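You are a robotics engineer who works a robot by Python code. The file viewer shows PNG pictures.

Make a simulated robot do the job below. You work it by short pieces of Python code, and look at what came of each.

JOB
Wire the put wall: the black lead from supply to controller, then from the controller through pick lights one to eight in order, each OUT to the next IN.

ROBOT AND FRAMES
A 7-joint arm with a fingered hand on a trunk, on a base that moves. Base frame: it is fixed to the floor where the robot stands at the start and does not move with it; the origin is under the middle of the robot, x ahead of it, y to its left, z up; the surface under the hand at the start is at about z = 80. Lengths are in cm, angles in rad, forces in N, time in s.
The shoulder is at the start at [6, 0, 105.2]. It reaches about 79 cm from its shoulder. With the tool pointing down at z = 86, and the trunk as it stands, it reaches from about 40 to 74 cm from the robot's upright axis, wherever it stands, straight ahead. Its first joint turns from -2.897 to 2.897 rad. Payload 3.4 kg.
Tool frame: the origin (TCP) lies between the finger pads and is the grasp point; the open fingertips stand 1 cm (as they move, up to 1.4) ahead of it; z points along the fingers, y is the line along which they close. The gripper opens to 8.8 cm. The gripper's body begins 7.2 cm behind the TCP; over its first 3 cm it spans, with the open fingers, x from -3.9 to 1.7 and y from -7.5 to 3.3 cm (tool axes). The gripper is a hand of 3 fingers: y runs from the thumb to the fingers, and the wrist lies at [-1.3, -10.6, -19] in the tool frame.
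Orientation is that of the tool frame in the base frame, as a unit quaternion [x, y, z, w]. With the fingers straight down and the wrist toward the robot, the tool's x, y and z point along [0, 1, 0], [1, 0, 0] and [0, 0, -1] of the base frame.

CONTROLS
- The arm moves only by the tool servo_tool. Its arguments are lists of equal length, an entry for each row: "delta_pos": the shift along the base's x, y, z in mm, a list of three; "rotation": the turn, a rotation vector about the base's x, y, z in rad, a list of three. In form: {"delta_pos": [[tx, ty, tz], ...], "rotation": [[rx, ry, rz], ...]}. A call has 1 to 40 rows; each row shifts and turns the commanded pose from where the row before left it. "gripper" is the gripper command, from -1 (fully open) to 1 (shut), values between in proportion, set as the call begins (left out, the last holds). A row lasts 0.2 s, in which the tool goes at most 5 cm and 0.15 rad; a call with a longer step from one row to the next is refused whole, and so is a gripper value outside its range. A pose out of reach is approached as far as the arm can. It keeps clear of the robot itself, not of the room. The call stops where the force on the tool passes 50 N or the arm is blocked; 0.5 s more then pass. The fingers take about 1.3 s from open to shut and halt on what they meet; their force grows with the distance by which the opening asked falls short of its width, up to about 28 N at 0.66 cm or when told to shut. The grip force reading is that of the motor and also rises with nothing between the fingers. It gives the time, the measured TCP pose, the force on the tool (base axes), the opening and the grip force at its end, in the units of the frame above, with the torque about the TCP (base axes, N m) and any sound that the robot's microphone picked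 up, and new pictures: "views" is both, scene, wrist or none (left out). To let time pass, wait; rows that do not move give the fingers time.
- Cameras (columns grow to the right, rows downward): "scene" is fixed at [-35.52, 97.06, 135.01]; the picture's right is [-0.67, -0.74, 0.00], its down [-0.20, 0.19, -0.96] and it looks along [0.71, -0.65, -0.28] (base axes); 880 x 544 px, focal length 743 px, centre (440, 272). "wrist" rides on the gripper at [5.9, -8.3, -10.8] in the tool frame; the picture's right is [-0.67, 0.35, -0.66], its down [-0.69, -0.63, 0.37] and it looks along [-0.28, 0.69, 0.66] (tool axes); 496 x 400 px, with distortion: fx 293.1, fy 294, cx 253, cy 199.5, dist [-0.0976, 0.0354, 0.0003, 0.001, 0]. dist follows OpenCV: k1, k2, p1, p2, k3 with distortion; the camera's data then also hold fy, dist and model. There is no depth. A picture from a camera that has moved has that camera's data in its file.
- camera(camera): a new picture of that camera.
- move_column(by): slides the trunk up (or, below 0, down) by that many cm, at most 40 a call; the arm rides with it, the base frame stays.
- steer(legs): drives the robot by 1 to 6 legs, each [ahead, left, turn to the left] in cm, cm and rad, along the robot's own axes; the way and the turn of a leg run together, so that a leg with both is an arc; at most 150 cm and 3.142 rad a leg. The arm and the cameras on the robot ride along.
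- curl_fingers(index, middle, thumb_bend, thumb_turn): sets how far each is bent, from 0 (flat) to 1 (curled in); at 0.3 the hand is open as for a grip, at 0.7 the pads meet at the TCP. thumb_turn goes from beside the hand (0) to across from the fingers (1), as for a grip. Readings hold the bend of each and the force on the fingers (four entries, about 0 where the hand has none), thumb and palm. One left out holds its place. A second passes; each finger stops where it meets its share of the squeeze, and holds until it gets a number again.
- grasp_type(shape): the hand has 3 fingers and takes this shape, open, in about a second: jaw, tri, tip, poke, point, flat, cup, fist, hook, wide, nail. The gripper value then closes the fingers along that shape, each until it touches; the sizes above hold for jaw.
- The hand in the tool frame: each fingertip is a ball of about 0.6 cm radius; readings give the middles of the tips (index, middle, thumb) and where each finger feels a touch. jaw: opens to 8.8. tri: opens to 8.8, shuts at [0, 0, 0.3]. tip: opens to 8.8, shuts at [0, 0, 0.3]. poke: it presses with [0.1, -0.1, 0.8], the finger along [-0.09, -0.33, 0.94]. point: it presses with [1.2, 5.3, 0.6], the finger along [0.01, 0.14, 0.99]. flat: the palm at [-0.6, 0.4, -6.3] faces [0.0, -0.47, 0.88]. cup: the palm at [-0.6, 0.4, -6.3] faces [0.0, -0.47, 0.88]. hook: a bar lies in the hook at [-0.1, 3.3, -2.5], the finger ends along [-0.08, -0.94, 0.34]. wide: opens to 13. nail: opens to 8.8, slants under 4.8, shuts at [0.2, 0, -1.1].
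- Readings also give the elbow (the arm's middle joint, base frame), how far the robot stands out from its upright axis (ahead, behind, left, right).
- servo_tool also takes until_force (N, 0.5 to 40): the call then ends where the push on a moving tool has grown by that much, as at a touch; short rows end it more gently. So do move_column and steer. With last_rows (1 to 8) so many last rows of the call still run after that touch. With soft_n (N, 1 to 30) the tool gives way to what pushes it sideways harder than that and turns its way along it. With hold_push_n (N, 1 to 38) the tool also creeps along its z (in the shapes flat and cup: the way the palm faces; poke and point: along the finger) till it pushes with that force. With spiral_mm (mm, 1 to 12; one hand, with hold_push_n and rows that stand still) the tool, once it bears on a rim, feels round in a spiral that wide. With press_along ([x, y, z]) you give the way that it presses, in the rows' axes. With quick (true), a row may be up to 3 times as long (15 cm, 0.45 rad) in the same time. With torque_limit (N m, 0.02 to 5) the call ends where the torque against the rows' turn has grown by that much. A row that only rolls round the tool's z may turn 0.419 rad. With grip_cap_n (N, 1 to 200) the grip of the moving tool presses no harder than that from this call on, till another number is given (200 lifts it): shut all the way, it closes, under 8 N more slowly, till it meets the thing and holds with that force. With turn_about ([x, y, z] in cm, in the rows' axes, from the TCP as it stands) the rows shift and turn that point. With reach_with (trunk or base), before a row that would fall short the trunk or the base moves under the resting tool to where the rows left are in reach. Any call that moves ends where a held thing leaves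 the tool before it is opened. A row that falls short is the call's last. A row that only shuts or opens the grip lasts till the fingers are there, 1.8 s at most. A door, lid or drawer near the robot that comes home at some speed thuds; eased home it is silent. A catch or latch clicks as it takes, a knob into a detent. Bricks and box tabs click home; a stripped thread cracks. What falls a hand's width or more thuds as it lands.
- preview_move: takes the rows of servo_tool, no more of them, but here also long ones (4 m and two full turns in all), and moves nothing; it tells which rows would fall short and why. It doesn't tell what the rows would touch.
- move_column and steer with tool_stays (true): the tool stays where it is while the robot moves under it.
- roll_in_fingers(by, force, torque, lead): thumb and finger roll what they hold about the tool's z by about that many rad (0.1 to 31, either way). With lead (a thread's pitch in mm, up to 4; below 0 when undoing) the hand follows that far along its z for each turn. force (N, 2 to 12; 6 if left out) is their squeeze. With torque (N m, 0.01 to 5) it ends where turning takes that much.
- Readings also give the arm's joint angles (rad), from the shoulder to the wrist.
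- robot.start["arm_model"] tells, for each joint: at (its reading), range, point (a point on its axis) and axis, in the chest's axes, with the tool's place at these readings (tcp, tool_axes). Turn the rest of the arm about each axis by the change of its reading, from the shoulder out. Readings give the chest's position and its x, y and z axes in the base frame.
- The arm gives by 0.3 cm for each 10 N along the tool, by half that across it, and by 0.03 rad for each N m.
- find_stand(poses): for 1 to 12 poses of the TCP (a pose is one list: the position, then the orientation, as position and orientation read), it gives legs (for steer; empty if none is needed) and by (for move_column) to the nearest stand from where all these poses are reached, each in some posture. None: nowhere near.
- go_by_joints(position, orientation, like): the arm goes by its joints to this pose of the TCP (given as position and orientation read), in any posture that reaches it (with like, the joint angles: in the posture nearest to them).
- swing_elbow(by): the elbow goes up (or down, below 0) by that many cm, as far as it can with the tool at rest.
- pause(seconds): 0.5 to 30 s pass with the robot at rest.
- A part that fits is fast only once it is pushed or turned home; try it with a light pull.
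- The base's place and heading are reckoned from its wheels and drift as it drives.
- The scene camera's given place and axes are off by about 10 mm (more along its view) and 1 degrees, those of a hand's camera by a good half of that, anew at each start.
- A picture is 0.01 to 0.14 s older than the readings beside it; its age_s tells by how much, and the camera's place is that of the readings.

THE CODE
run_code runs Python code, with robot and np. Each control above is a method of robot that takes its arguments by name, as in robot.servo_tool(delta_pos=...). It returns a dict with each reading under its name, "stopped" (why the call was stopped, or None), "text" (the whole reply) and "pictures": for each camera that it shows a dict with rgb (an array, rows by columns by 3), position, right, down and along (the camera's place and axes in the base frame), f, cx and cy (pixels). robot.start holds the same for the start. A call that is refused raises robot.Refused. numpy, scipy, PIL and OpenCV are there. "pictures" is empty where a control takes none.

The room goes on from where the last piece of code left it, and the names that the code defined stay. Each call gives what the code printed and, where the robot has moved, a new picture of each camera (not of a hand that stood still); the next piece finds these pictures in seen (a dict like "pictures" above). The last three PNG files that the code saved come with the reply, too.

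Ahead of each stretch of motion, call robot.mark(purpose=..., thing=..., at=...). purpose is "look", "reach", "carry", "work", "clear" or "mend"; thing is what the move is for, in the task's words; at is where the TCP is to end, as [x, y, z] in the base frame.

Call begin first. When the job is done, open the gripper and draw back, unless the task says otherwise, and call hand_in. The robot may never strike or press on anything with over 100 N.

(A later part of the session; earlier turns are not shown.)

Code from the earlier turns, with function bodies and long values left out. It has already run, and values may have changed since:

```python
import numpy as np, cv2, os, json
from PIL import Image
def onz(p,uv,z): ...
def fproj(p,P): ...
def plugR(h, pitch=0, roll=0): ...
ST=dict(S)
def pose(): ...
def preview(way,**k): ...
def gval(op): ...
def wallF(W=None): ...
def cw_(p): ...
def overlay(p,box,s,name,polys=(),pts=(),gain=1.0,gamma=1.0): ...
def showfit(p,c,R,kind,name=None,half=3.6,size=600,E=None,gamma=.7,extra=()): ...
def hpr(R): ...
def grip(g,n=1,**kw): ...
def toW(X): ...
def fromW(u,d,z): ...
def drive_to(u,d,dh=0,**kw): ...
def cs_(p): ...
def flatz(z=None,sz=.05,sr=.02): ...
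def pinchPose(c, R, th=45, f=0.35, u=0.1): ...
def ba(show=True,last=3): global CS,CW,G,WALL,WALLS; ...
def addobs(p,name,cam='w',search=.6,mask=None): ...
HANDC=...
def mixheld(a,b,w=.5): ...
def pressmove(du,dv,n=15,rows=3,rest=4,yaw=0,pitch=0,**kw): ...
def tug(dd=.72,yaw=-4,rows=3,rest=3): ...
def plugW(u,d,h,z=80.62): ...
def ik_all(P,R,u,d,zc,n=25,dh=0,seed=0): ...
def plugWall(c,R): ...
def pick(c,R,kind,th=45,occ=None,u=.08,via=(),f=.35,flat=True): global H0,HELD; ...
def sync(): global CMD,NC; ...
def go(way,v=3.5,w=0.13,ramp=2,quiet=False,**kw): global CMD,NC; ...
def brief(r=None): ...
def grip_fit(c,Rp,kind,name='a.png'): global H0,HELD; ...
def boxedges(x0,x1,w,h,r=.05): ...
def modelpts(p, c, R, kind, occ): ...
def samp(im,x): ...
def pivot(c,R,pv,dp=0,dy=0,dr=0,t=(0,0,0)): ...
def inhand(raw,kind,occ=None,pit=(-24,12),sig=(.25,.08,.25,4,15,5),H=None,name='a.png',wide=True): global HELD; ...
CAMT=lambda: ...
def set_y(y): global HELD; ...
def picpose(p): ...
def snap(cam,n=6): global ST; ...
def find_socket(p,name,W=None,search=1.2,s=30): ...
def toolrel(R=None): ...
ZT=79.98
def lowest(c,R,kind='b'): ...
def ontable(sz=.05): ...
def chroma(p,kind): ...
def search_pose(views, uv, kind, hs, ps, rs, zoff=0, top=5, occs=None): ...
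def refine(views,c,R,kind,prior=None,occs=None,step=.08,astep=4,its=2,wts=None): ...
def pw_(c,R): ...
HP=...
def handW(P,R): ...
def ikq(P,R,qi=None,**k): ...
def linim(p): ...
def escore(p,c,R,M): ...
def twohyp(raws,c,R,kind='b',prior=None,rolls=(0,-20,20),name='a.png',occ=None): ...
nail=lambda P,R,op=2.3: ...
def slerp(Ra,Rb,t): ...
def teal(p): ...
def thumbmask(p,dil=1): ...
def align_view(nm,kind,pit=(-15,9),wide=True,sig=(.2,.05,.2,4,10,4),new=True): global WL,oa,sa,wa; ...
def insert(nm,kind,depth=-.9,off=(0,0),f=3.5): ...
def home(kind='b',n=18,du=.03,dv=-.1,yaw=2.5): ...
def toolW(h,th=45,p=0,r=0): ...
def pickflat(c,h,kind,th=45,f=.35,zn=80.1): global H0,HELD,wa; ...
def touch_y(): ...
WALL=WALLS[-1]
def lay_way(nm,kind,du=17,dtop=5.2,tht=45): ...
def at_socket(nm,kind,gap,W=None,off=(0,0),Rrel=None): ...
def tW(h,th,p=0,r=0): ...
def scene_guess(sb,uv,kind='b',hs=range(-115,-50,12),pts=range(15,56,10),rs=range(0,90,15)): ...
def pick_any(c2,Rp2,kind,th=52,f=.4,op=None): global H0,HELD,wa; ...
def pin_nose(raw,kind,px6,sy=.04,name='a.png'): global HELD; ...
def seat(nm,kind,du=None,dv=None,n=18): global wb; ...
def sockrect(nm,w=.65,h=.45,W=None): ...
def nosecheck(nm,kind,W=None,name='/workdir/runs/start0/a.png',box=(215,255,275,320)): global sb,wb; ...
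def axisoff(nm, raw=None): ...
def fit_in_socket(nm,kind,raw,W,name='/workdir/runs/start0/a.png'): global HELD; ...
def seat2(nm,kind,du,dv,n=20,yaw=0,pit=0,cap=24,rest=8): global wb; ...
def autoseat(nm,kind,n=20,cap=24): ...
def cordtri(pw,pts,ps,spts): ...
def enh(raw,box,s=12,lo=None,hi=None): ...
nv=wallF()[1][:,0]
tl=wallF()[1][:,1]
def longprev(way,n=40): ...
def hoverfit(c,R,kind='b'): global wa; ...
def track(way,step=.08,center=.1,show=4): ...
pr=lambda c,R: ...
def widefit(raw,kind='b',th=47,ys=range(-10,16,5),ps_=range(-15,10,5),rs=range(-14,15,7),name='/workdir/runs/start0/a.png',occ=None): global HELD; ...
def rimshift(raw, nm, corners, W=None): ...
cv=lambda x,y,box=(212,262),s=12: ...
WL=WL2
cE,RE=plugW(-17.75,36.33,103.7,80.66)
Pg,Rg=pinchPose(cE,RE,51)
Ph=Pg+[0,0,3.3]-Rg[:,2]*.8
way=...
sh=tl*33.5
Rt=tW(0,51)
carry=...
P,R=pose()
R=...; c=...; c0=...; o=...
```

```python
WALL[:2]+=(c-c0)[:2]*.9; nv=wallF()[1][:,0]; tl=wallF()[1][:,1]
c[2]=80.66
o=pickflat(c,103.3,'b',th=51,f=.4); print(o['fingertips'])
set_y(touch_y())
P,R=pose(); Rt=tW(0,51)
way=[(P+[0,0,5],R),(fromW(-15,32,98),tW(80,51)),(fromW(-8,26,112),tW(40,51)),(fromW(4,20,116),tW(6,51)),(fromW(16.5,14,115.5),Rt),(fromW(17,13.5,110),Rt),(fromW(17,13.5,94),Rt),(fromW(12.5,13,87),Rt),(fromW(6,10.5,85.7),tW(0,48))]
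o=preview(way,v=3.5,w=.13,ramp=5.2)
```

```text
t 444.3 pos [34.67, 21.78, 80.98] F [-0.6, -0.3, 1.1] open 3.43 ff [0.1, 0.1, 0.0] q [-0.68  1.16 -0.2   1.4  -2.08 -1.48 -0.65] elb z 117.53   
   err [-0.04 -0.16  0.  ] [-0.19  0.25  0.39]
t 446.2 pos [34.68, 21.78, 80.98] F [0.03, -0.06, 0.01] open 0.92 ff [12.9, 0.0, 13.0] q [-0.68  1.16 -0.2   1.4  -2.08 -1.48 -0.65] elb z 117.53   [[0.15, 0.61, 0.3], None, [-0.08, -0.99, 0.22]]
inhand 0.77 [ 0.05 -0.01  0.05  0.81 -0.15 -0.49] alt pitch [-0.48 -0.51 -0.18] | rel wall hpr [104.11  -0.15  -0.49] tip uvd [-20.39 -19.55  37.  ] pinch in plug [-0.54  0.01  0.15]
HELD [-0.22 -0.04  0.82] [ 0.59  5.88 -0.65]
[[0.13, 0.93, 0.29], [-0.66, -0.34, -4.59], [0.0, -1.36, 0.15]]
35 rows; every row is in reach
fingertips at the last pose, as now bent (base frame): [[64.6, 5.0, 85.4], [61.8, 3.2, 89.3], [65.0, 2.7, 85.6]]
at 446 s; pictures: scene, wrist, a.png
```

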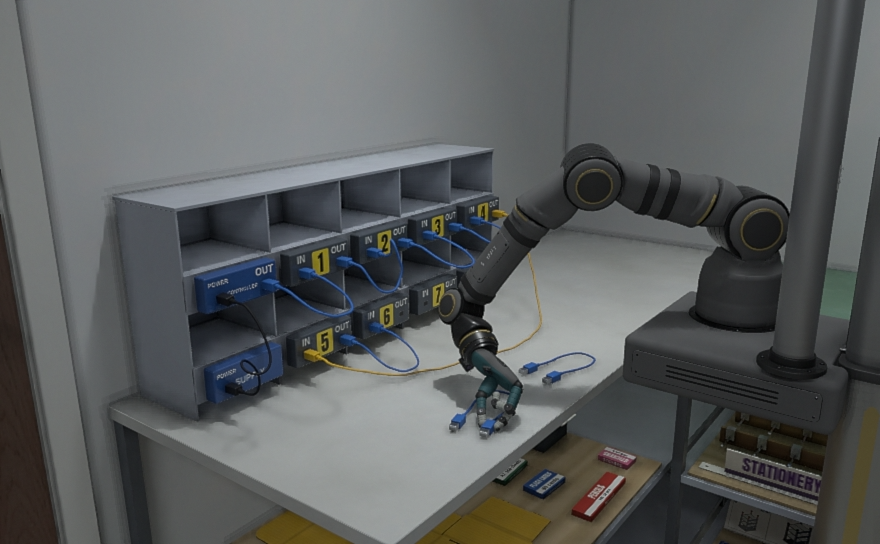

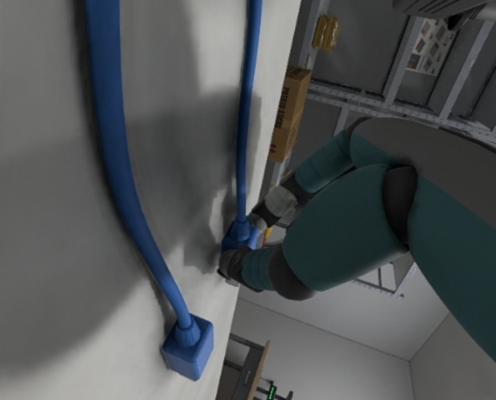

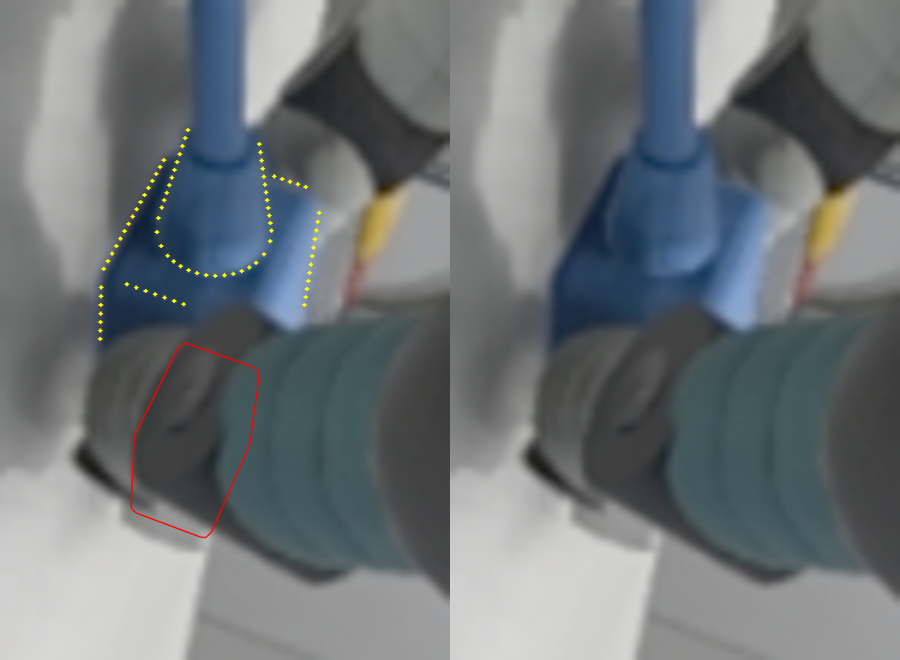

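```python
robot.mark(purpose='carry',thing='blue lead, plug to 6 OUT',at=at_socket('6O','b',1.9)[0].tolist())
o=go(way,v=3.5,w=.13,ramp=5.2); print(o['fingertips'])
if touch_y() is not None:
    wa=snap('wrist'); sb=snap('scene',3); set_y(touch_y())
    oa=addobs(wa,'w6Oa',search=1.0,mask=HANDC); ba(last=1)
    c,Q=inhand(wa,'b',occ=thumbmask(wa,3),pit=(-12,3),wide=True,sig=(.2,.05,.2,3,12,4),name='/workdir/runs/start0/a.png')
    overlay(sb,(380,240,580,400),5,'/workdir/runs/start0/b.png',gamma=.7)
```

```text
t 453.7 pos [64.75, 4.02, 85.74] F [-1.3, -0.5, 0.6] open 0.98 ff [13.2, 0.0, 13.4] q [-0.34  0.85 -0.38  1.87 -1.01 -0.92 -0.44] elb z 124.68   [[0.11, 0.62, 0.27], None, [0.13, -1.02, 0.24]]
   err [ 0.22 -0.09  0.04] [ 0.13 -0.28  0.02]
[[0.06, 0.96, 0.3], [-0.71, -0.19, -4.88], [0.08, -1.28, 0.25]]
w6Oa 6O
CW [-0.01  0.71  0.35] [-0.21  0.43 -0.21] WALL [ 73.42  12.19 100.26] 11.32
  w6Oa 1 mean [0.01 0.01] chi 0.0
inhand 0.62 [ 0.03  0.02 -0.01 -4.12 -5.23 -2.21] alt pitch [-5.31 -4.95 -5.69] | rel wall hpr [-3.63 -2.65 -3.18] tip uvd [  6.59 -14.72   7.14] pinch in plug [-0.34 -0.02  0.12]
at 454 s; pictures: scene, wrist, a.png, b.png
```

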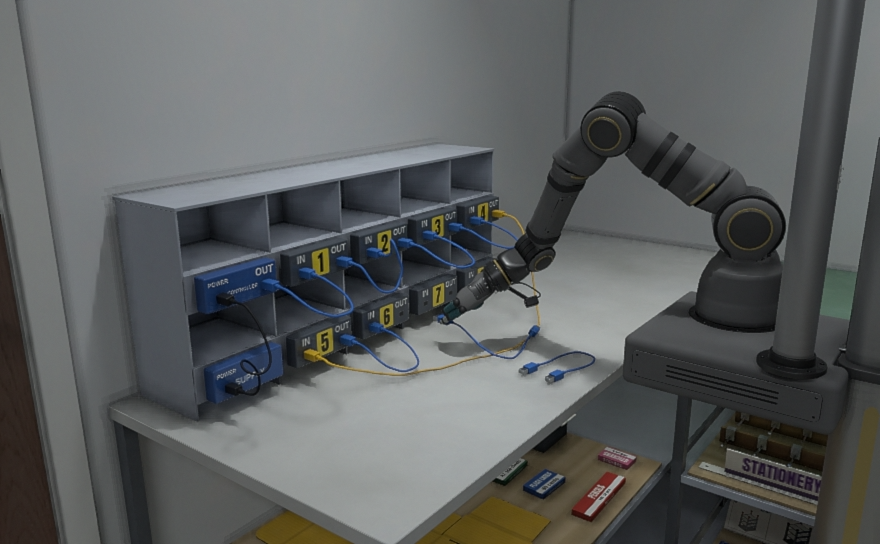

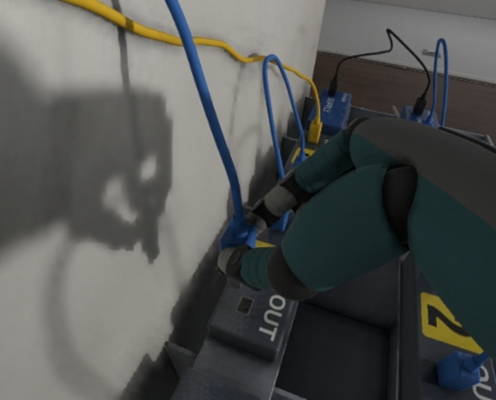

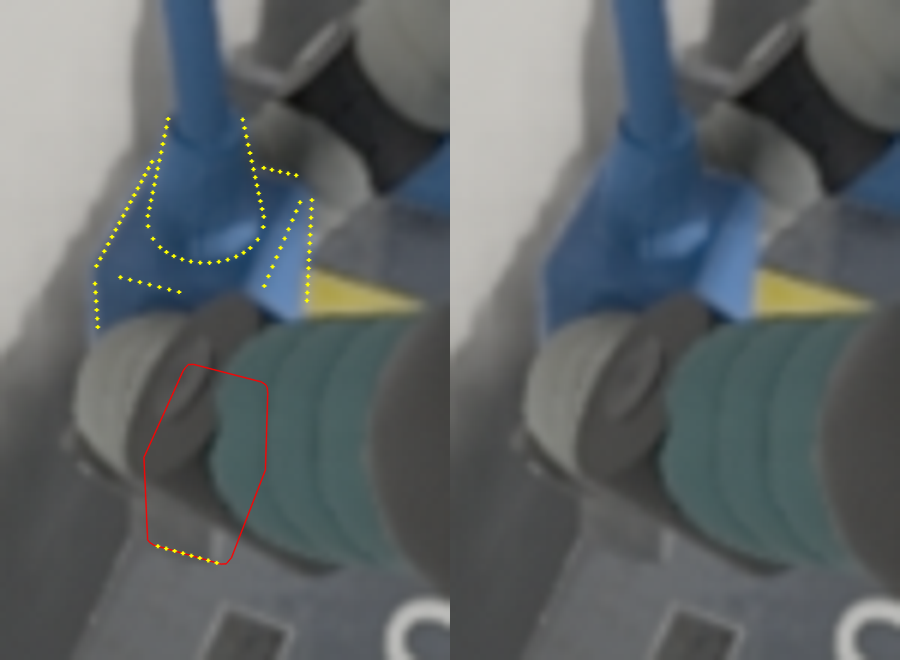

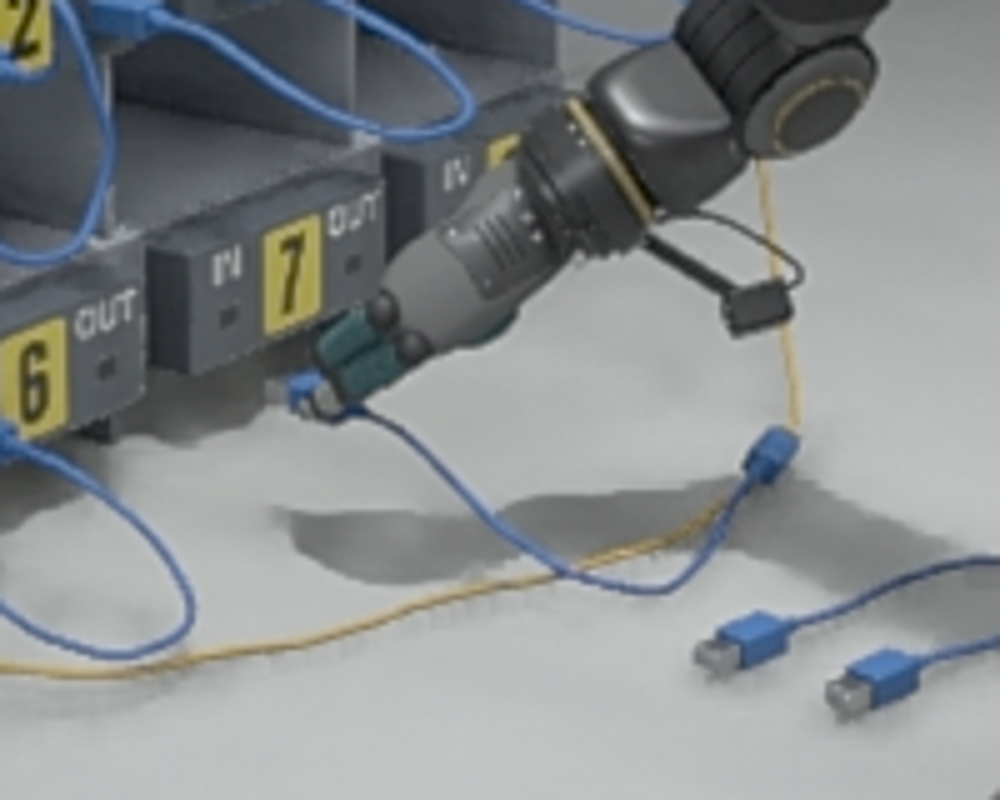

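```python
P,R=pose(); Pf,Rf=at_socket('6O','b',1.9); handW(Pf,Rf)
o=go([(Pf-nv*1.5,Rf),(Pf,Rf)],v=1.5,ramp=2); print(o['fingertips'])
if touch_y() is not None:
    set_y(touch_y()); align_view('6O','b',pit=(-6,6),sig=(.15,.05,.15,2.5,5,4))
    p=cw_(wa); box=(222,268,277,318)
    a=overlay(wa,box,12,None,[(fproj(p,sockrect('6O',.69,.5,WL)),(0,255,0))],gamma=.6)
    Image.fromarray(np.concatenate([a,enh(wa,box,12,35,110)],1)).save('/workdir/runs/start0/b.png')
```

```text
{'index': [2.0, 4.8, 85.5], 'thumb': [6.6, 4.6, 85.3], 'knuckle': [1.8, 9.4, 89.9], 'palm': [7.0, 9.8, 91.8], 'flange': [11.8, 13.2, 95.5], 'wrist': [16.5, 16.9, 99.2], 'cam': [14.9, 16.5, 89.0], 'thumbbase': [9.3, 7.5, 88.1]}
t 455.3 pos [69.49, 6.86, 85.76] F [0.2, -0.9, 0.3] open 0.94 ff [12.9, 0.0, 12.9] q [-0.29  1.   -0.36  1.54 -1.2  -0.92 -0.16] elb z 121.36   [[0.09, 0.59, 0.31], None, [0.11, -1.01, 0.18]]
   err [ 0.04 -0.11  0.17] [-0.49 -0.01 -0.26]
[[0.06, 0.96, 0.3], [-0.71, -0.19, -4.88], [0.11, -1.37, 0.2]]
w6O 6O
CW [-0.01  0.71  0.35] [-0.2   0.43 -0.21] WALL [ 73.32  12.15 100.26] 11.31
  w6O 1 mean [-0.13  0.33] chi 0.18
local shift u,v,d [-0.02  0.    0.01]
inhand 0.63 [-0.   -0.02 -0.06 -0.64  1.02  3.77] alt pitch [1.01 0.94 1.05] | rel wall hpr [-0.99  1.    3.29] tip uvd [  4.56 -15.1    1.8 ] pinch in plug [-0.33 -0.    0.17]
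at 455 s; pictures: scene, wrist, a.png, b.png
```

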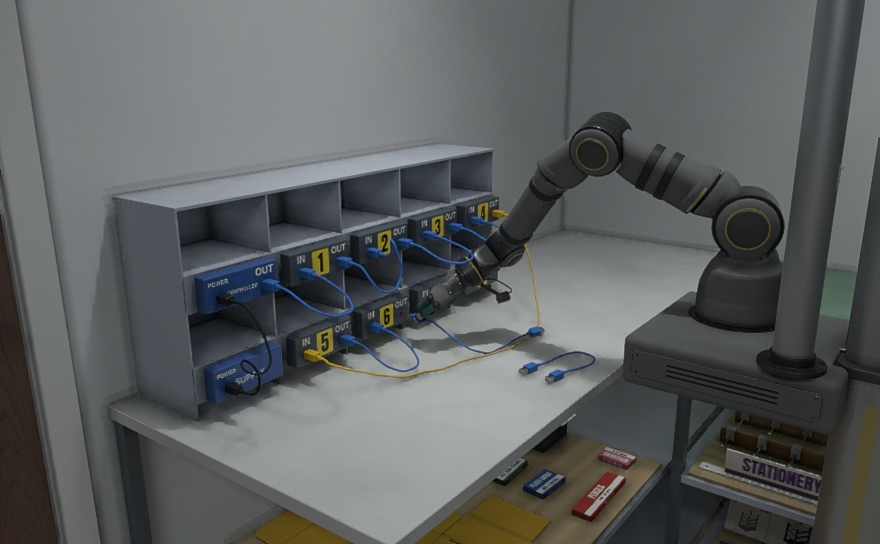

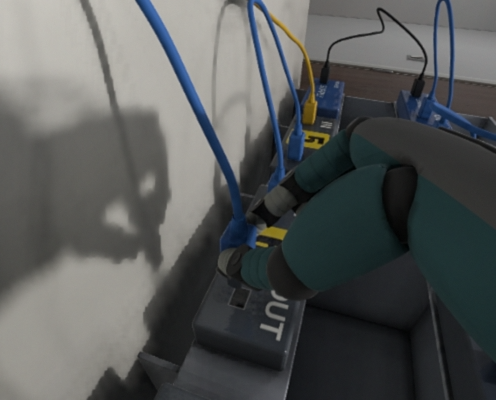

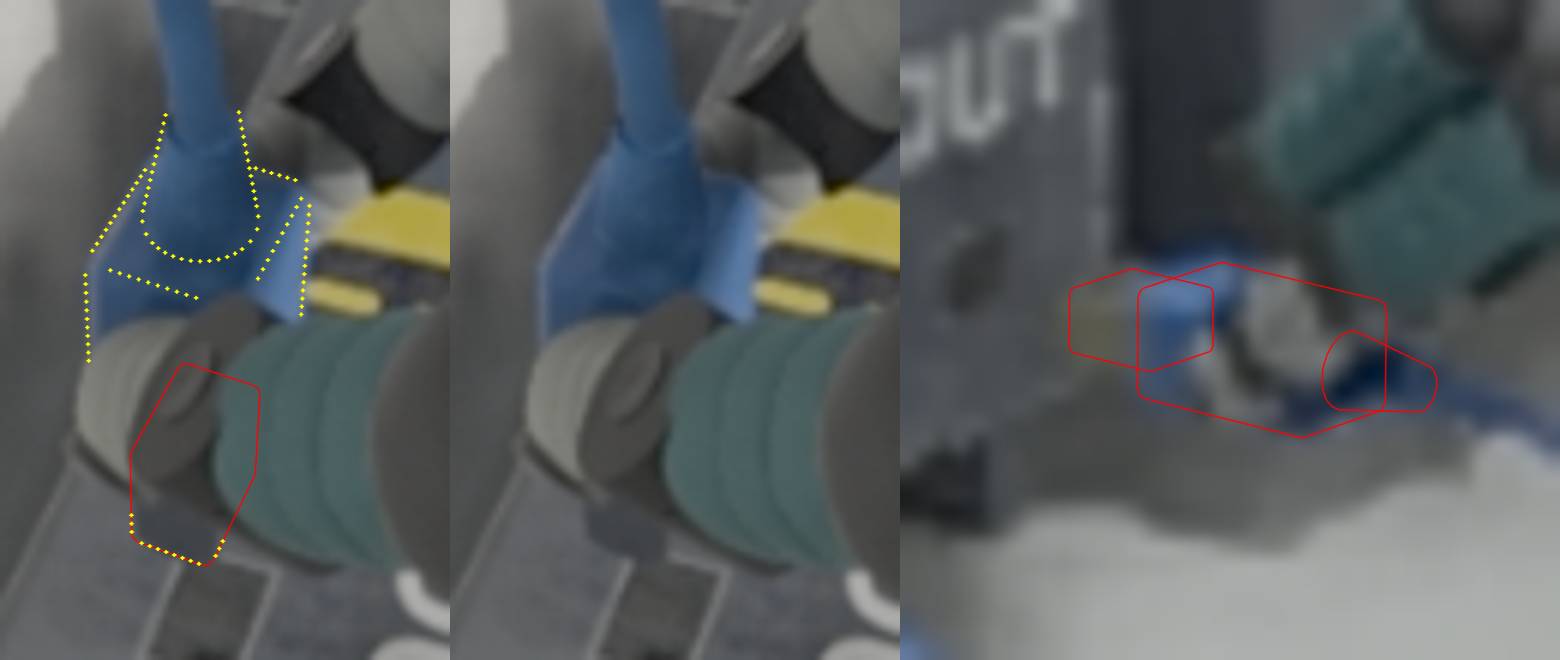

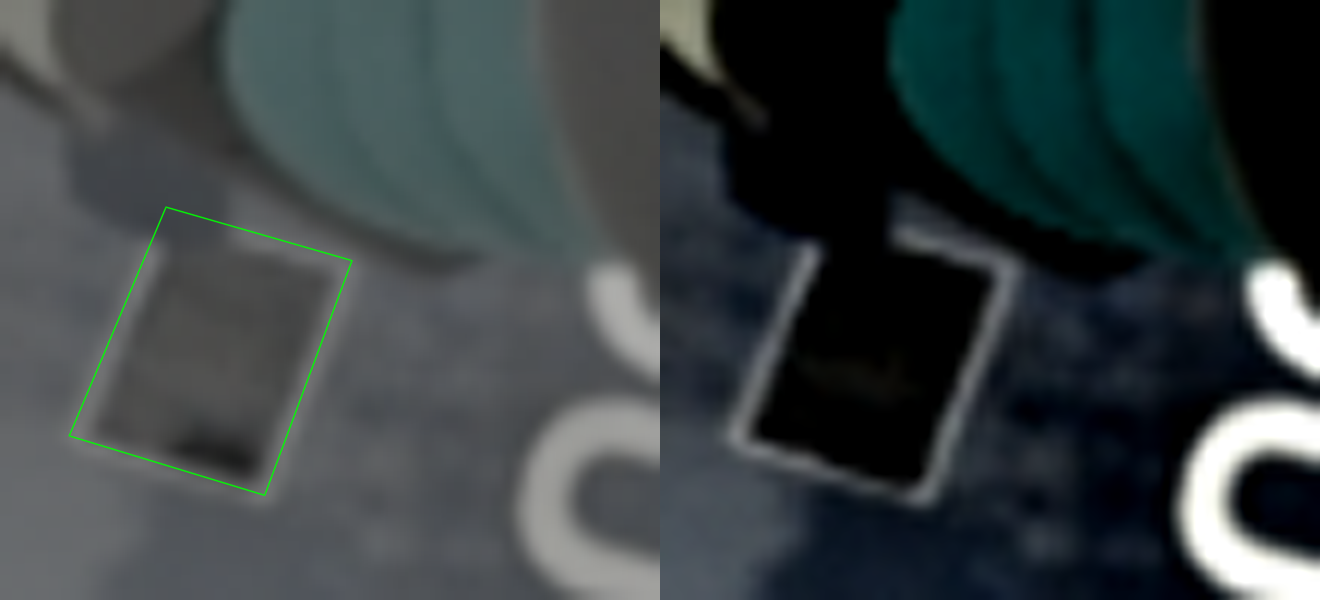

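```python
o=insert('6O','b',off=(0.02,0.0)); print(o['fingertips']); nosecheck('6O','b')
```

```text
t 457.4 pos [71.75, 7.38, 85.69] F [2.9, 0.9, 0.2] open 0.92 ff [12.2, 0.0, 12.6] q [-0.29  1.06 -0.37  1.41 -1.26 -0.88 -0.1 ] elb z 120.15 STOP stopped in row 7: the force on the tool changed by as much as was aske  [[0.17, 0.6, 0.31], None, [0.02, -0.98, 0.24]]
   err [-0.33 -0.13  0.05] [0.55 0.08 0.05]
tip [  4.56 -14.95  -0.54] F [-0.31  0.2  -3.02]
[[0.06, 0.96, 0.3], [-0.71, -0.19, -4.88], [0.04, -1.41, 0.13]]
tip [  4.63 -15.11  -0.64] hpr [0.03 0.18 0.62]
at 457 s; pictures: scene, wrist, a.png
```

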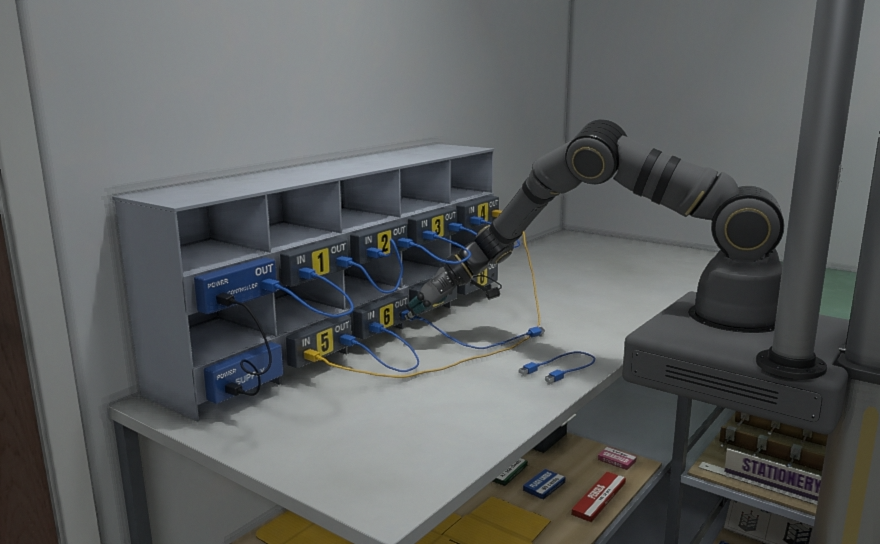

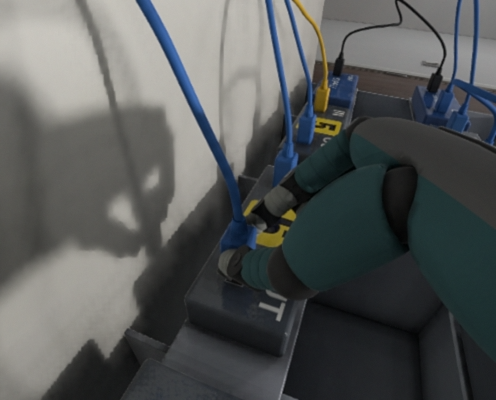

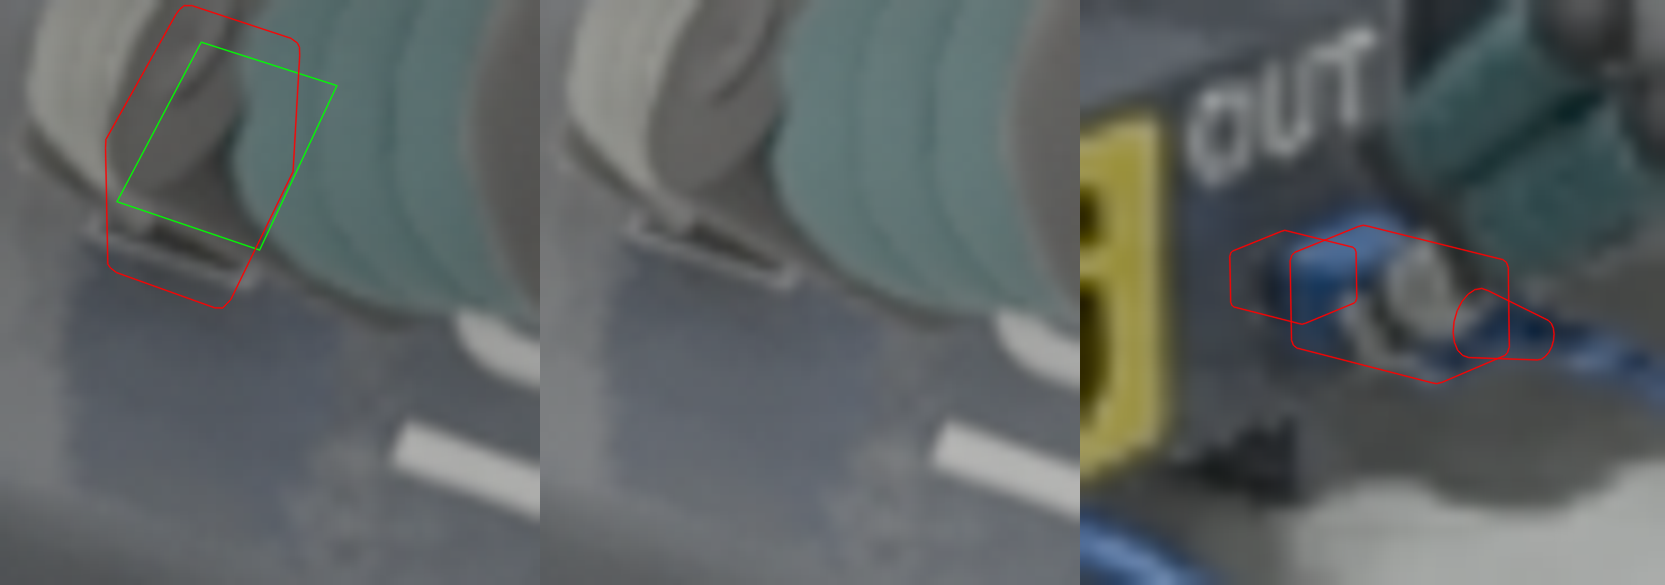

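```python
ok=seat2('6O','b',.02,-.05,20,yaw=2,cap=23); print(ST['fingertips'])
sb=snap('scene'); overlay(sb,(400,200,600,390),5.5,'/workdir/runs/start0/b.png',gamma=.65)
ps=cs_(sb)
cand=search_pose([ps],(535.5,331),'b',range(-135,-70,8),range(-18,13,6),range(-30,100,15),zoff=.15,top=8)
pr=lambda c,R:np.r_[(lowest(c,R)-ZT-.1)/.3]
out=[refine([ps],c,R,'b',pr) for s,c,R in cand]; out.sort(key=lambda a:-a[0])
for s,c,R in out[:6]: print(round(s,2),pw_(c,R))
Image.fromarray(np.concatenate([showfit(ps,c,R,'b',size=300,half=3.6) for s,c,R in out[:4]],1)).save('/workdir/runs/start0/a.png')
```

```text
t 460.1 pos [72.76, 7.65, 85.78] F [-15.6, -4.32, 0.97] open 0.8 ff [24.0, 0.1, 25.1] q [-0.27  1.11 -0.39  1.29 -1.34 -0.9  -0.01] elb z 118.76  HEARD snap [[0.21, 0.63, 0.32], None, [0.38, -0.82, 0.22]]
tip [  4.37 -14.88  -1.59] F [ 1.18  0.97 16.14] end 18.61142208796094
t 461.4 pos [72.49, 7.58, 85.71] F [2.94, 0.58, 0.71] open 0.78 ff [22.0, 0.0, 22.0] q [-0.28  1.08 -0.38  1.36 -1.29 -0.88 -0.06] elb z 119.48   [[0.12, 0.55, 0.33], None, [0.17, -1.07, 0.23]]
pull [ 0.01  0.71 -3.  ]
[[0.06, 0.96, 0.3], [-0.71, -0.19, -4.88], [0.22, -1.35, 0.18]]
0.91 uvd [20.76 21.75] z 81.22 hpr [-103.68    6.44   34.26]
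0.91 uvd [20.53 21.86] z 81.31 hpr [-105.51    6.22   39.92]
0.91 uvd [21.02 21.63] z 81.11 hpr [-102.61    7.01   29.55]
0.9 uvd [20.48 21.91] z 81.33 hpr [-107.48   10.41   46.71]
0.9 uvd [20.74 21.79] z 81.22 hpr [-107.54   10.59   49.71]
0.89 uvd [20.83 21.77] z 81.15 hpr [-104.05    7.52   24.48]
at 461 s; pictures: scene, wrist, b.png, a.png
```

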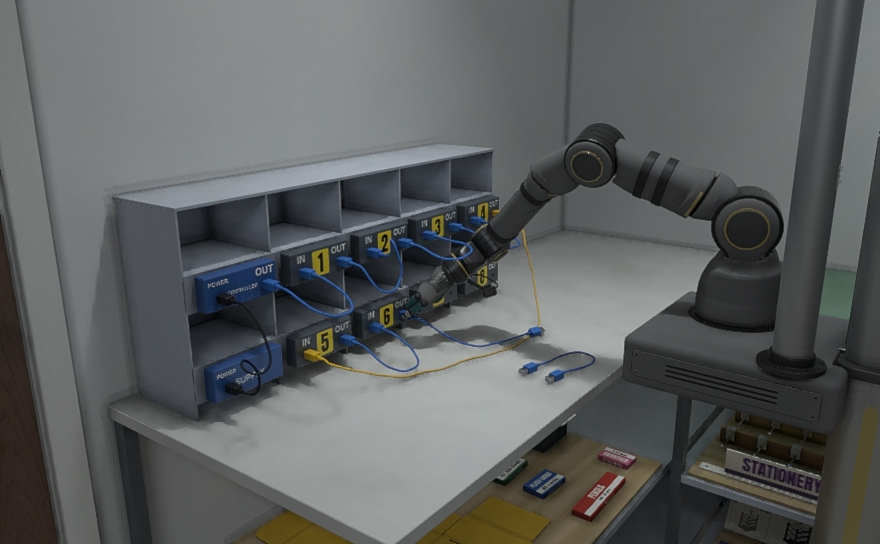

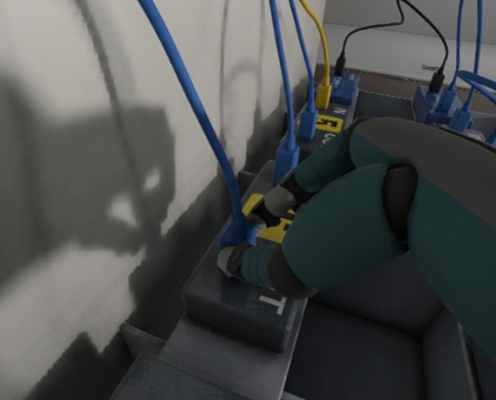

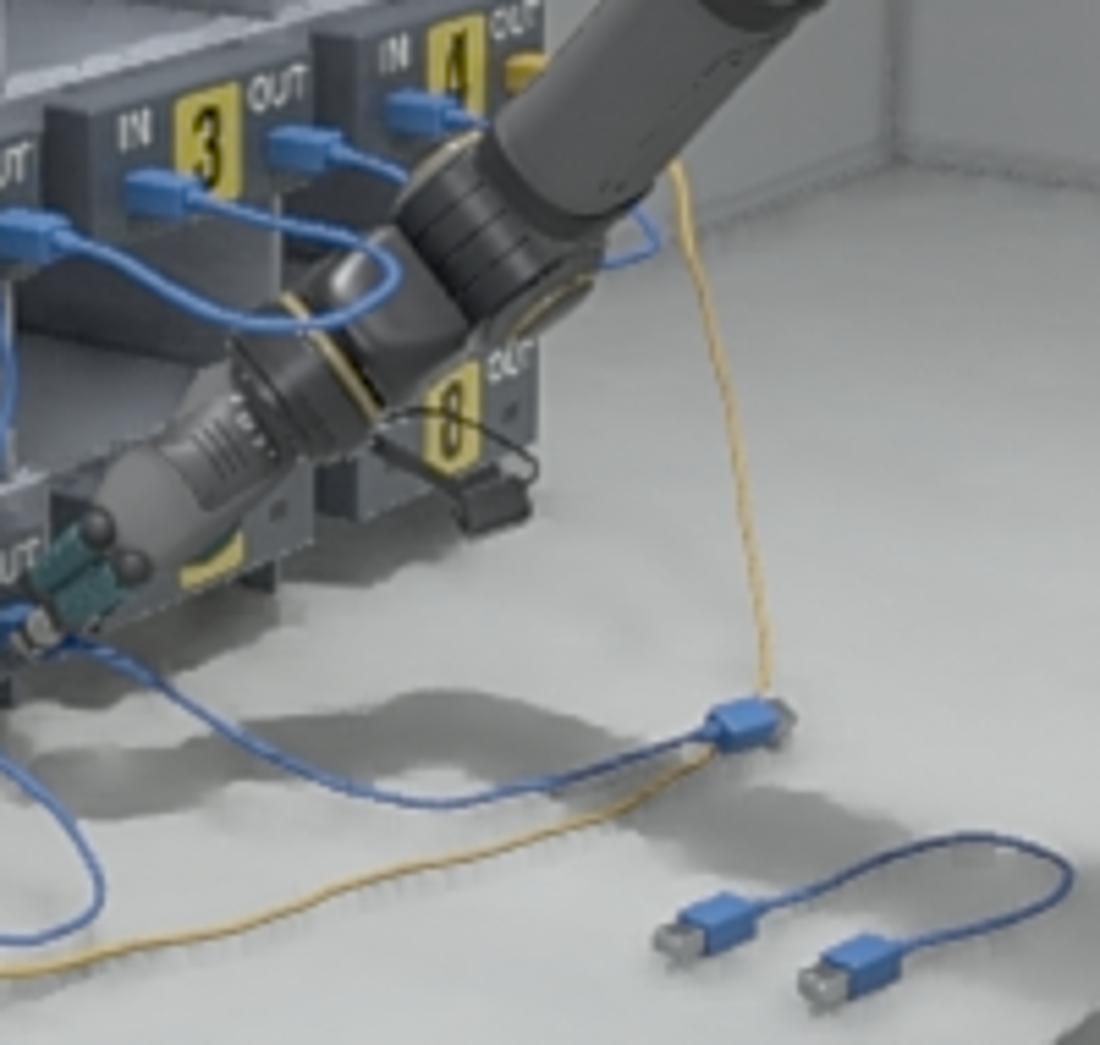

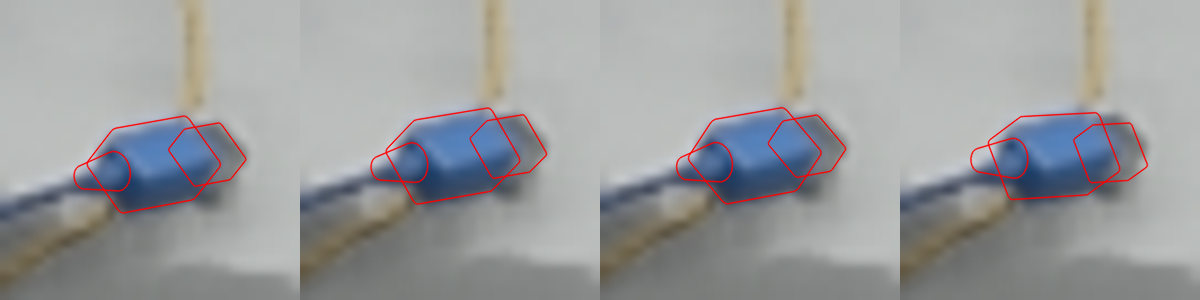

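```python
cg=fromW(21,21.6,81.1); Rg_=wallF()[1]@plugR(-103.5,3,12); Pg,Rg=pinchPose(cg,Rg_,47)
P,R=pose()
way=[(P-nv*2.6+[0,0,1.8],R),(fromW(5,12.5,87.5),tW(-2,46)),(fromW(9,19,89),tW(-40,46)),(fromW(16,21.5,88),slerp(tW(-88,46),Rg,.3)),(Pg+Rg_[:,2]*3.1-Rg[:,2]*.8,Rg)]
for w in way: handW(*w)
o=preview(way+[(Pg,Rg)],v=3,w=.13,ramp=2.5)
if 'every row' in o['text']:
    robot.mark(purpose='clear',thing='plug in 6 OUT',at=way[1][0].tolist())
    grip(gval(3.3),grip_cap_n=14); sync(); P,R=pose(); way[0]=(P-nv*2.6+[0,0,1.8],R)
    robot.mark(purpose='reach',thing='free plug of the lead in 6 OUT',at=Pg.tolist())
    o=go(way,v=3,w=.13,ramp=2.5)
    wa=snap('wrist'); sa=snap('scene'); u=fproj(cw_(wa),cg)
    overlay(wa,(u[0]-50,u[1]-70,u[0]+50,u[1]+60),6,'/workdir/runs/start0/b.png',gamma=.7)
    outs=twohyp([wa,sa],cg,wallF()[1]@plugR(-104,5,28),prior=lambda c,R:np.r_[(lowest(c,R)-ZT-.1)/.25],rolls=(0,-14,14),name='/workdir/runs/start0/a.png')
```

```text
{'index': [2.0, 4.3, 87.3], 'thumb': [6.6, 3.9, 87.3], 'knuckle': [1.7, 8.9, 91.6], 'palm': [6.7, 9.2, 93.8], 'flange': [11.4, 12.5, 97.7], 'wrist': [15.9, 16.2, 101.6], 'cam': [14.9, 15.7, 91.4], 'thumbbase': [9.1, 6.8, 90.3]}
{'index': [2.7, 12.2, 87.3], 'thumb': [7.3, 12.4, 87.3], 'knuckle': [1.9, 16.7, 91.7], 'palm': [6.8, 17.6, 93.8], 'flange': [11.1, 21.5, 97.7], 'wrist': [15.1, 25.6, 101.6], 'cam': [14.2, 25.1, 91.4], 'thumbbase': [9.5, 15.5, 90.3]}
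{'index': [7.4, 17.4, 88.8], 'thumb': [10.9, 20.3, 88.8], 'knuckle': [3.9, 20.4, 93.2], 'palm': [7.3, 24.2, 95.3], 'flange': [8.3, 29.8, 99.2], 'wrist': [8.9, 35.6, 103.1], 'cam': [8.5, 34.5, 92.9], 'thumbbase': [10.7, 24.2, 91.8]}
{'index': [16.3, 19.2, 87.9], 'thumb': [16.1, 23.8, 87.6], 'knuckle': [11.8, 18.6, 92.4], 'palm': [10.9, 23.7, 94.2], 'flange': [7.0, 28.1, 97.9], 'wrist': [2.8, 32.4, 101.5], 'cam': [3.3, 30.7, 91.3], 'thumbbase': [12.9, 26.1, 90.5]}
{'index': [20.6, 20.0, 85.3], 'thumb': [19.5, 24.4, 84.3], 'knuckle': [16.3, 19.2, 89.9], 'palm': [14.4, 24.2, 90.9], 'flange': [9.7, 28.3, 94.0], 'wrist': [4.7, 32.2, 97.1], 'cam': [5.6, 29.2, 87.3], 'thumbbase': [15.9, 26.4, 86.9]}
22 rows; every row is in reach
fingertips at the last pose, as now bent (base frame): [[56.9, -12.4, 81.2], [55.1, -9.2, 85.2], [54.8, -12.1, 80.8]]
t 463.0 pos [72.14, 7.47, 85.67] F [0.87, 0.04, 0.33] open 3.41 ff [0.0, 0.1, 0.0] q [-0.28  1.08 -0.38  1.36 -1.29 -0.88 -0.06] elb z 119.37   
t 467.8 pos [55.49, -11.61, 85.15] F [-0.5, -0.7, -0.5] open 3.42 ff [0.0, 0.0, 0.0] q [-0.99  0.91 -0.59  2.11  1.75 -0.68 -1.15] elb z 123.76   
   err [0.01 0.07 0.12] [ 0.02 -0.38 -0.25]
0 [np.float64(0.757), np.float64(0.757), np.float64(0.757)] uvd [21.34 21.19] z 80.89 hpr [-106.98    2.2    24.2 ] low 79.96
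90 [np.float64(0.664), np.float64(0.659), np.float64(0.652)] uvd [21.37 21.08] z 80.84 hpr [-101.35    3.15   99.3 ] low 79.92
at 468 s; pictures: scene, wrist, b.png, a.png
```

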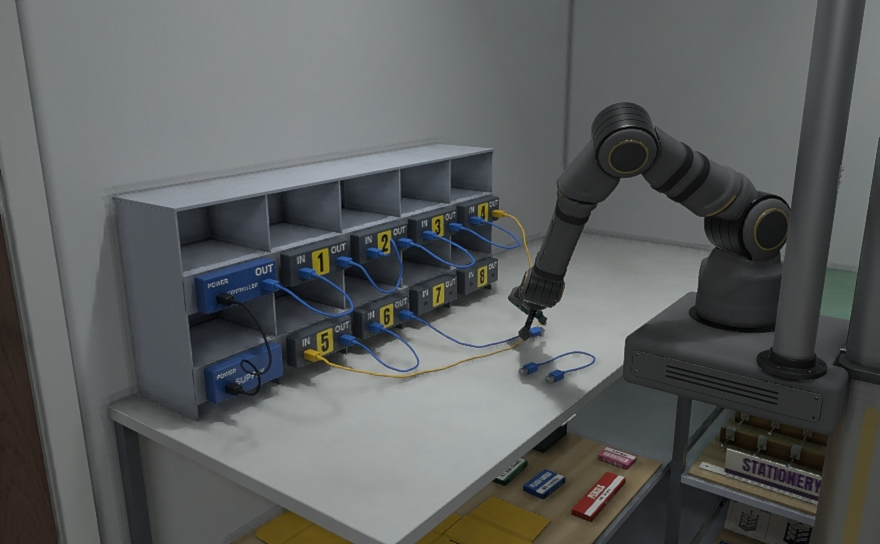

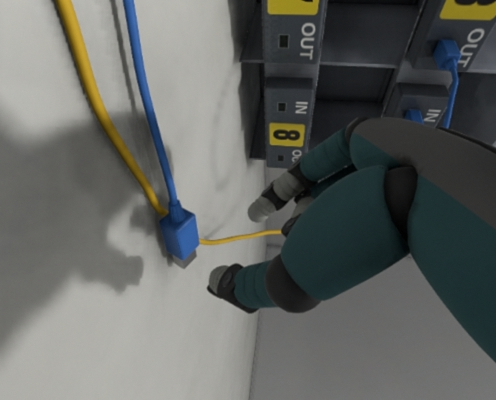

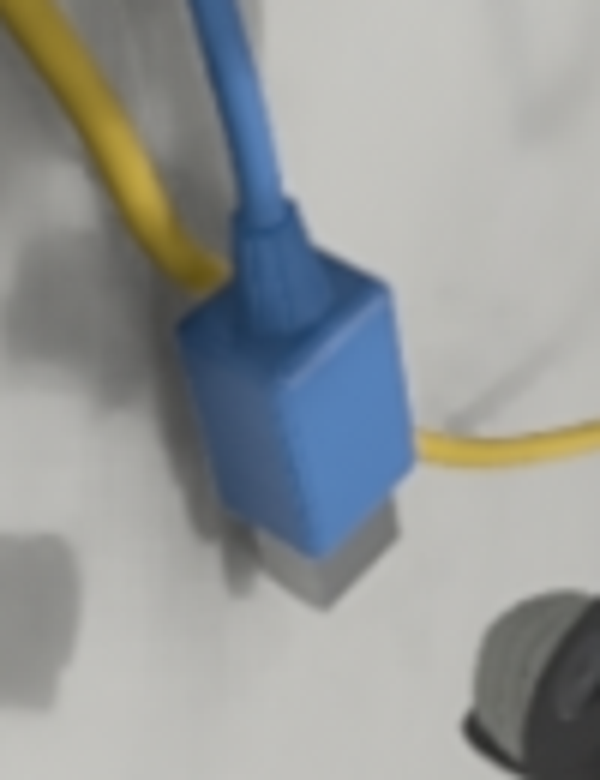

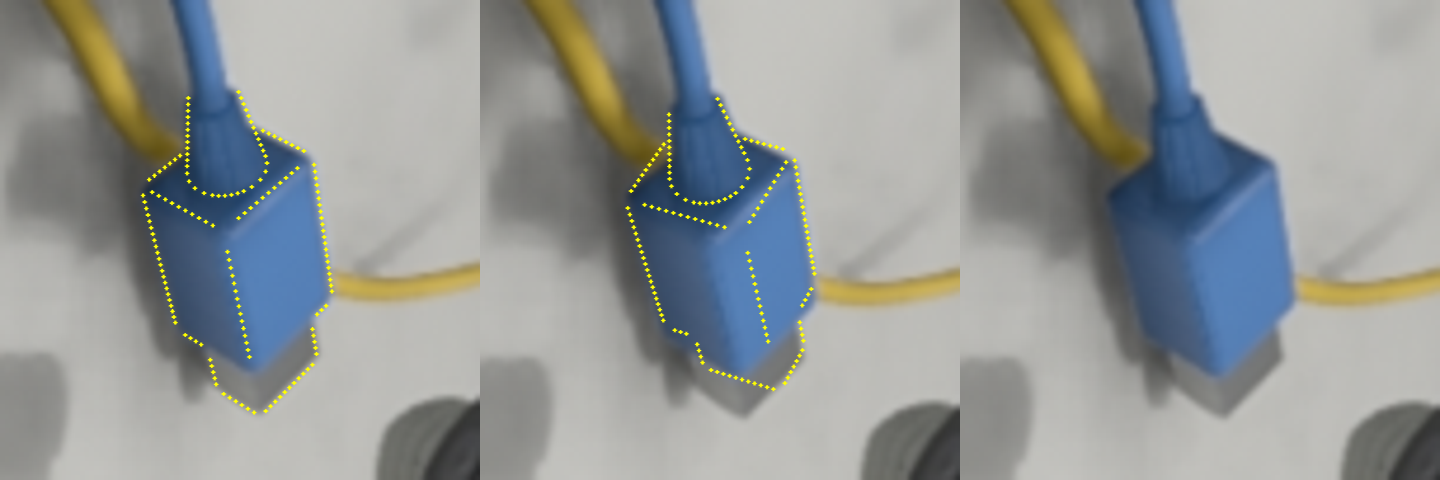

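```python
s,c2,R2=outs[0]; p=cw_(wa); Rh=wallF()[1]@plugR(-107)
for px in [(100,112),(130,170),(150,200),(162,212),(201,242),(215,241.5)]:
    print(px,[((onz(p,np.array(px,float),z)-c2)@Rh).round(2).tolist() for z in(80.22,80.6)])
Xc=cordtri(p,[(203,242),(215,241.5),(240,238),(262,233),(278,232)],cs_(sb),[(539.3,327),(539,318),(537,300),(534,280),(530,260),(526,243),(523,230)])
print((Xc-c2)@Rh)
for r_ in (4,8,12):
    Rp=wallF()[1]@plugR(-107,0,r_); Pg,Rg=pinchPose(c2,Rp,47,f=.4,u=.05); Pg[2]+=max(0,80.1-nail(Pg,Rg,2.05)); print(r_,'cam',toW(Pg+Rg@np.array(HP['cam'])),[((Pg+Rg@np.array([0,s_*1.1,.3])-c2)@R2).round(2).tolist() for s_ in(1,-1)],'index z',(Pg+Rg@np.array([0,1.1,.3]))[2])
```

```text
(100, 112) [[-8.09, -2.32, -0.67], [-8.31, -2.81, -0.29]]
(130, 170) [[-5.29, -1.68, -0.67], [-5.67, -2.21, -0.29]]
(150, 200) [[-3.05, -0.89, -0.67], [-3.56, -1.47, -0.29]]
(162, 212) [[-1.62, -0.14, -0.67], [-2.21, -0.76, -0.29]]
(201, 242) [[5.38, 4.2, -0.67], [4.39, 3.33, -0.29]]
(215, 241.5) [[8.83, 7.48, -0.67], [7.64, 6.42, -0.29]]
[30.57 17.44 79.5 ] 0.01
[31.37 16.9  80.38] 0.18
[33.32 15.35 82.32] 0.0
[33.44 14.5  84.45] 1.45
[33.4  14.24 86.06] 1.27
[[ 7.73  6.29 -1.39]
 [ 8.34  7.04 -0.51]
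 [ 9.74  9.09  1.43]
 [ 9.62  9.94  3.56]
 [ 9.5  10.18  5.17]]
4 cam [ 6.09 26.83 84.17] [[-0.42, 1.06, -0.32], [-0.41, -1.01, 0.44]] index z 81.049374156006
8 cam [ 6.03 27.03 83.64] [[-0.43, 1.14, -0.1], [-0.42, -0.97, 0.51]] index z 81.28367812682393
12 cam [ 5.99 27.18 83.08] [[-0.44, 1.22, 0.12], [-0.42, -0.93, 0.58]] index z 81.5122153367909
at 468 s; pictures: none, as the robot has not moved
```

```python
Rp=wallF()[1]@plugR(-107,0,6); Pg,Rg=pinchPose(c2,Rp,47,f=.4,u=.05); Pg[2]+=max(0,80.1-nail(Pg,Rg,2.05))
o=go([(Pg,Rg)],v=1.2,ramp=1,until_force=2.5,gripper=gval(2.9))
if not o['stopped']:
    o=grip(1,grip_cap_n=12); print(o['fingertips'])
    if touch_y() is not None:
        wa=snap('wrist'); c,Q=widefit(wa,ys=range(-10,11,5),ps_=range(-10,11,5),rs=range(-14,22,7))
```

```text
t 469.9 pos [56.8, -12.4, 81.13] F [0.4, 1.0, 0.7] open 2.93 ff [0.0, 0.0, 0.1] q [-0.84  1.04 -0.5   1.92  1.9  -0.69 -1.37] elb z 120.53   
   err [ 0.04 -0.1  -0.13] [ 0.06 -0.16 -0.13]
t 471.4 pos [56.79, -12.38, 81.13] F [0.12, -0.01, -0.11] open 1.36 ff [9.6, 0.1, 9.6] q [-0.84  1.04 -0.5   1.92  1.9  -0.69 -1.37] elb z 120.53   [[0.09, 0.75, 0.31], None, [-0.11, -0.87, 0.3]]
[[0.0, 1.02, 0.29], [-0.73, -0.26, -4.5], [-0.02, -1.32, 0.17]]
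0.812 uvd [20.95 21.25] z 80.96 hpr [-113.76    3.67    7.71] rel45 [-6.91  4.82  1.43] index [-0.27  1.11 -0.12] thumb [-0.07 -1.22  0.06]
0.805 uvd [20.94 21.24] z 80.97 hpr [-112.99    3.89    8.27] rel45 [-6.18  5.13  2.  ] index [-0.24  1.11 -0.13] thumb [-0.06 -1.22  0.06]
0.8 uvd [20.93 21.24] z 80.97 hpr [-112.97    3.69    8.57] rel45 [-6.13  4.93  2.3 ] index [-0.23  1.11 -0.14] thumb [-0.06 -1.22  0.07]
0.8 uvd [20.94 21.24] z 80.97 hpr [-112.99    3.79    8.35] rel45 [-6.16  5.03  2.08] index [-0.24  1.11 -0.13] thumb [-0.06 -1.22  0.06]
at 471 s; pictures: scene, wrist, a.png
```

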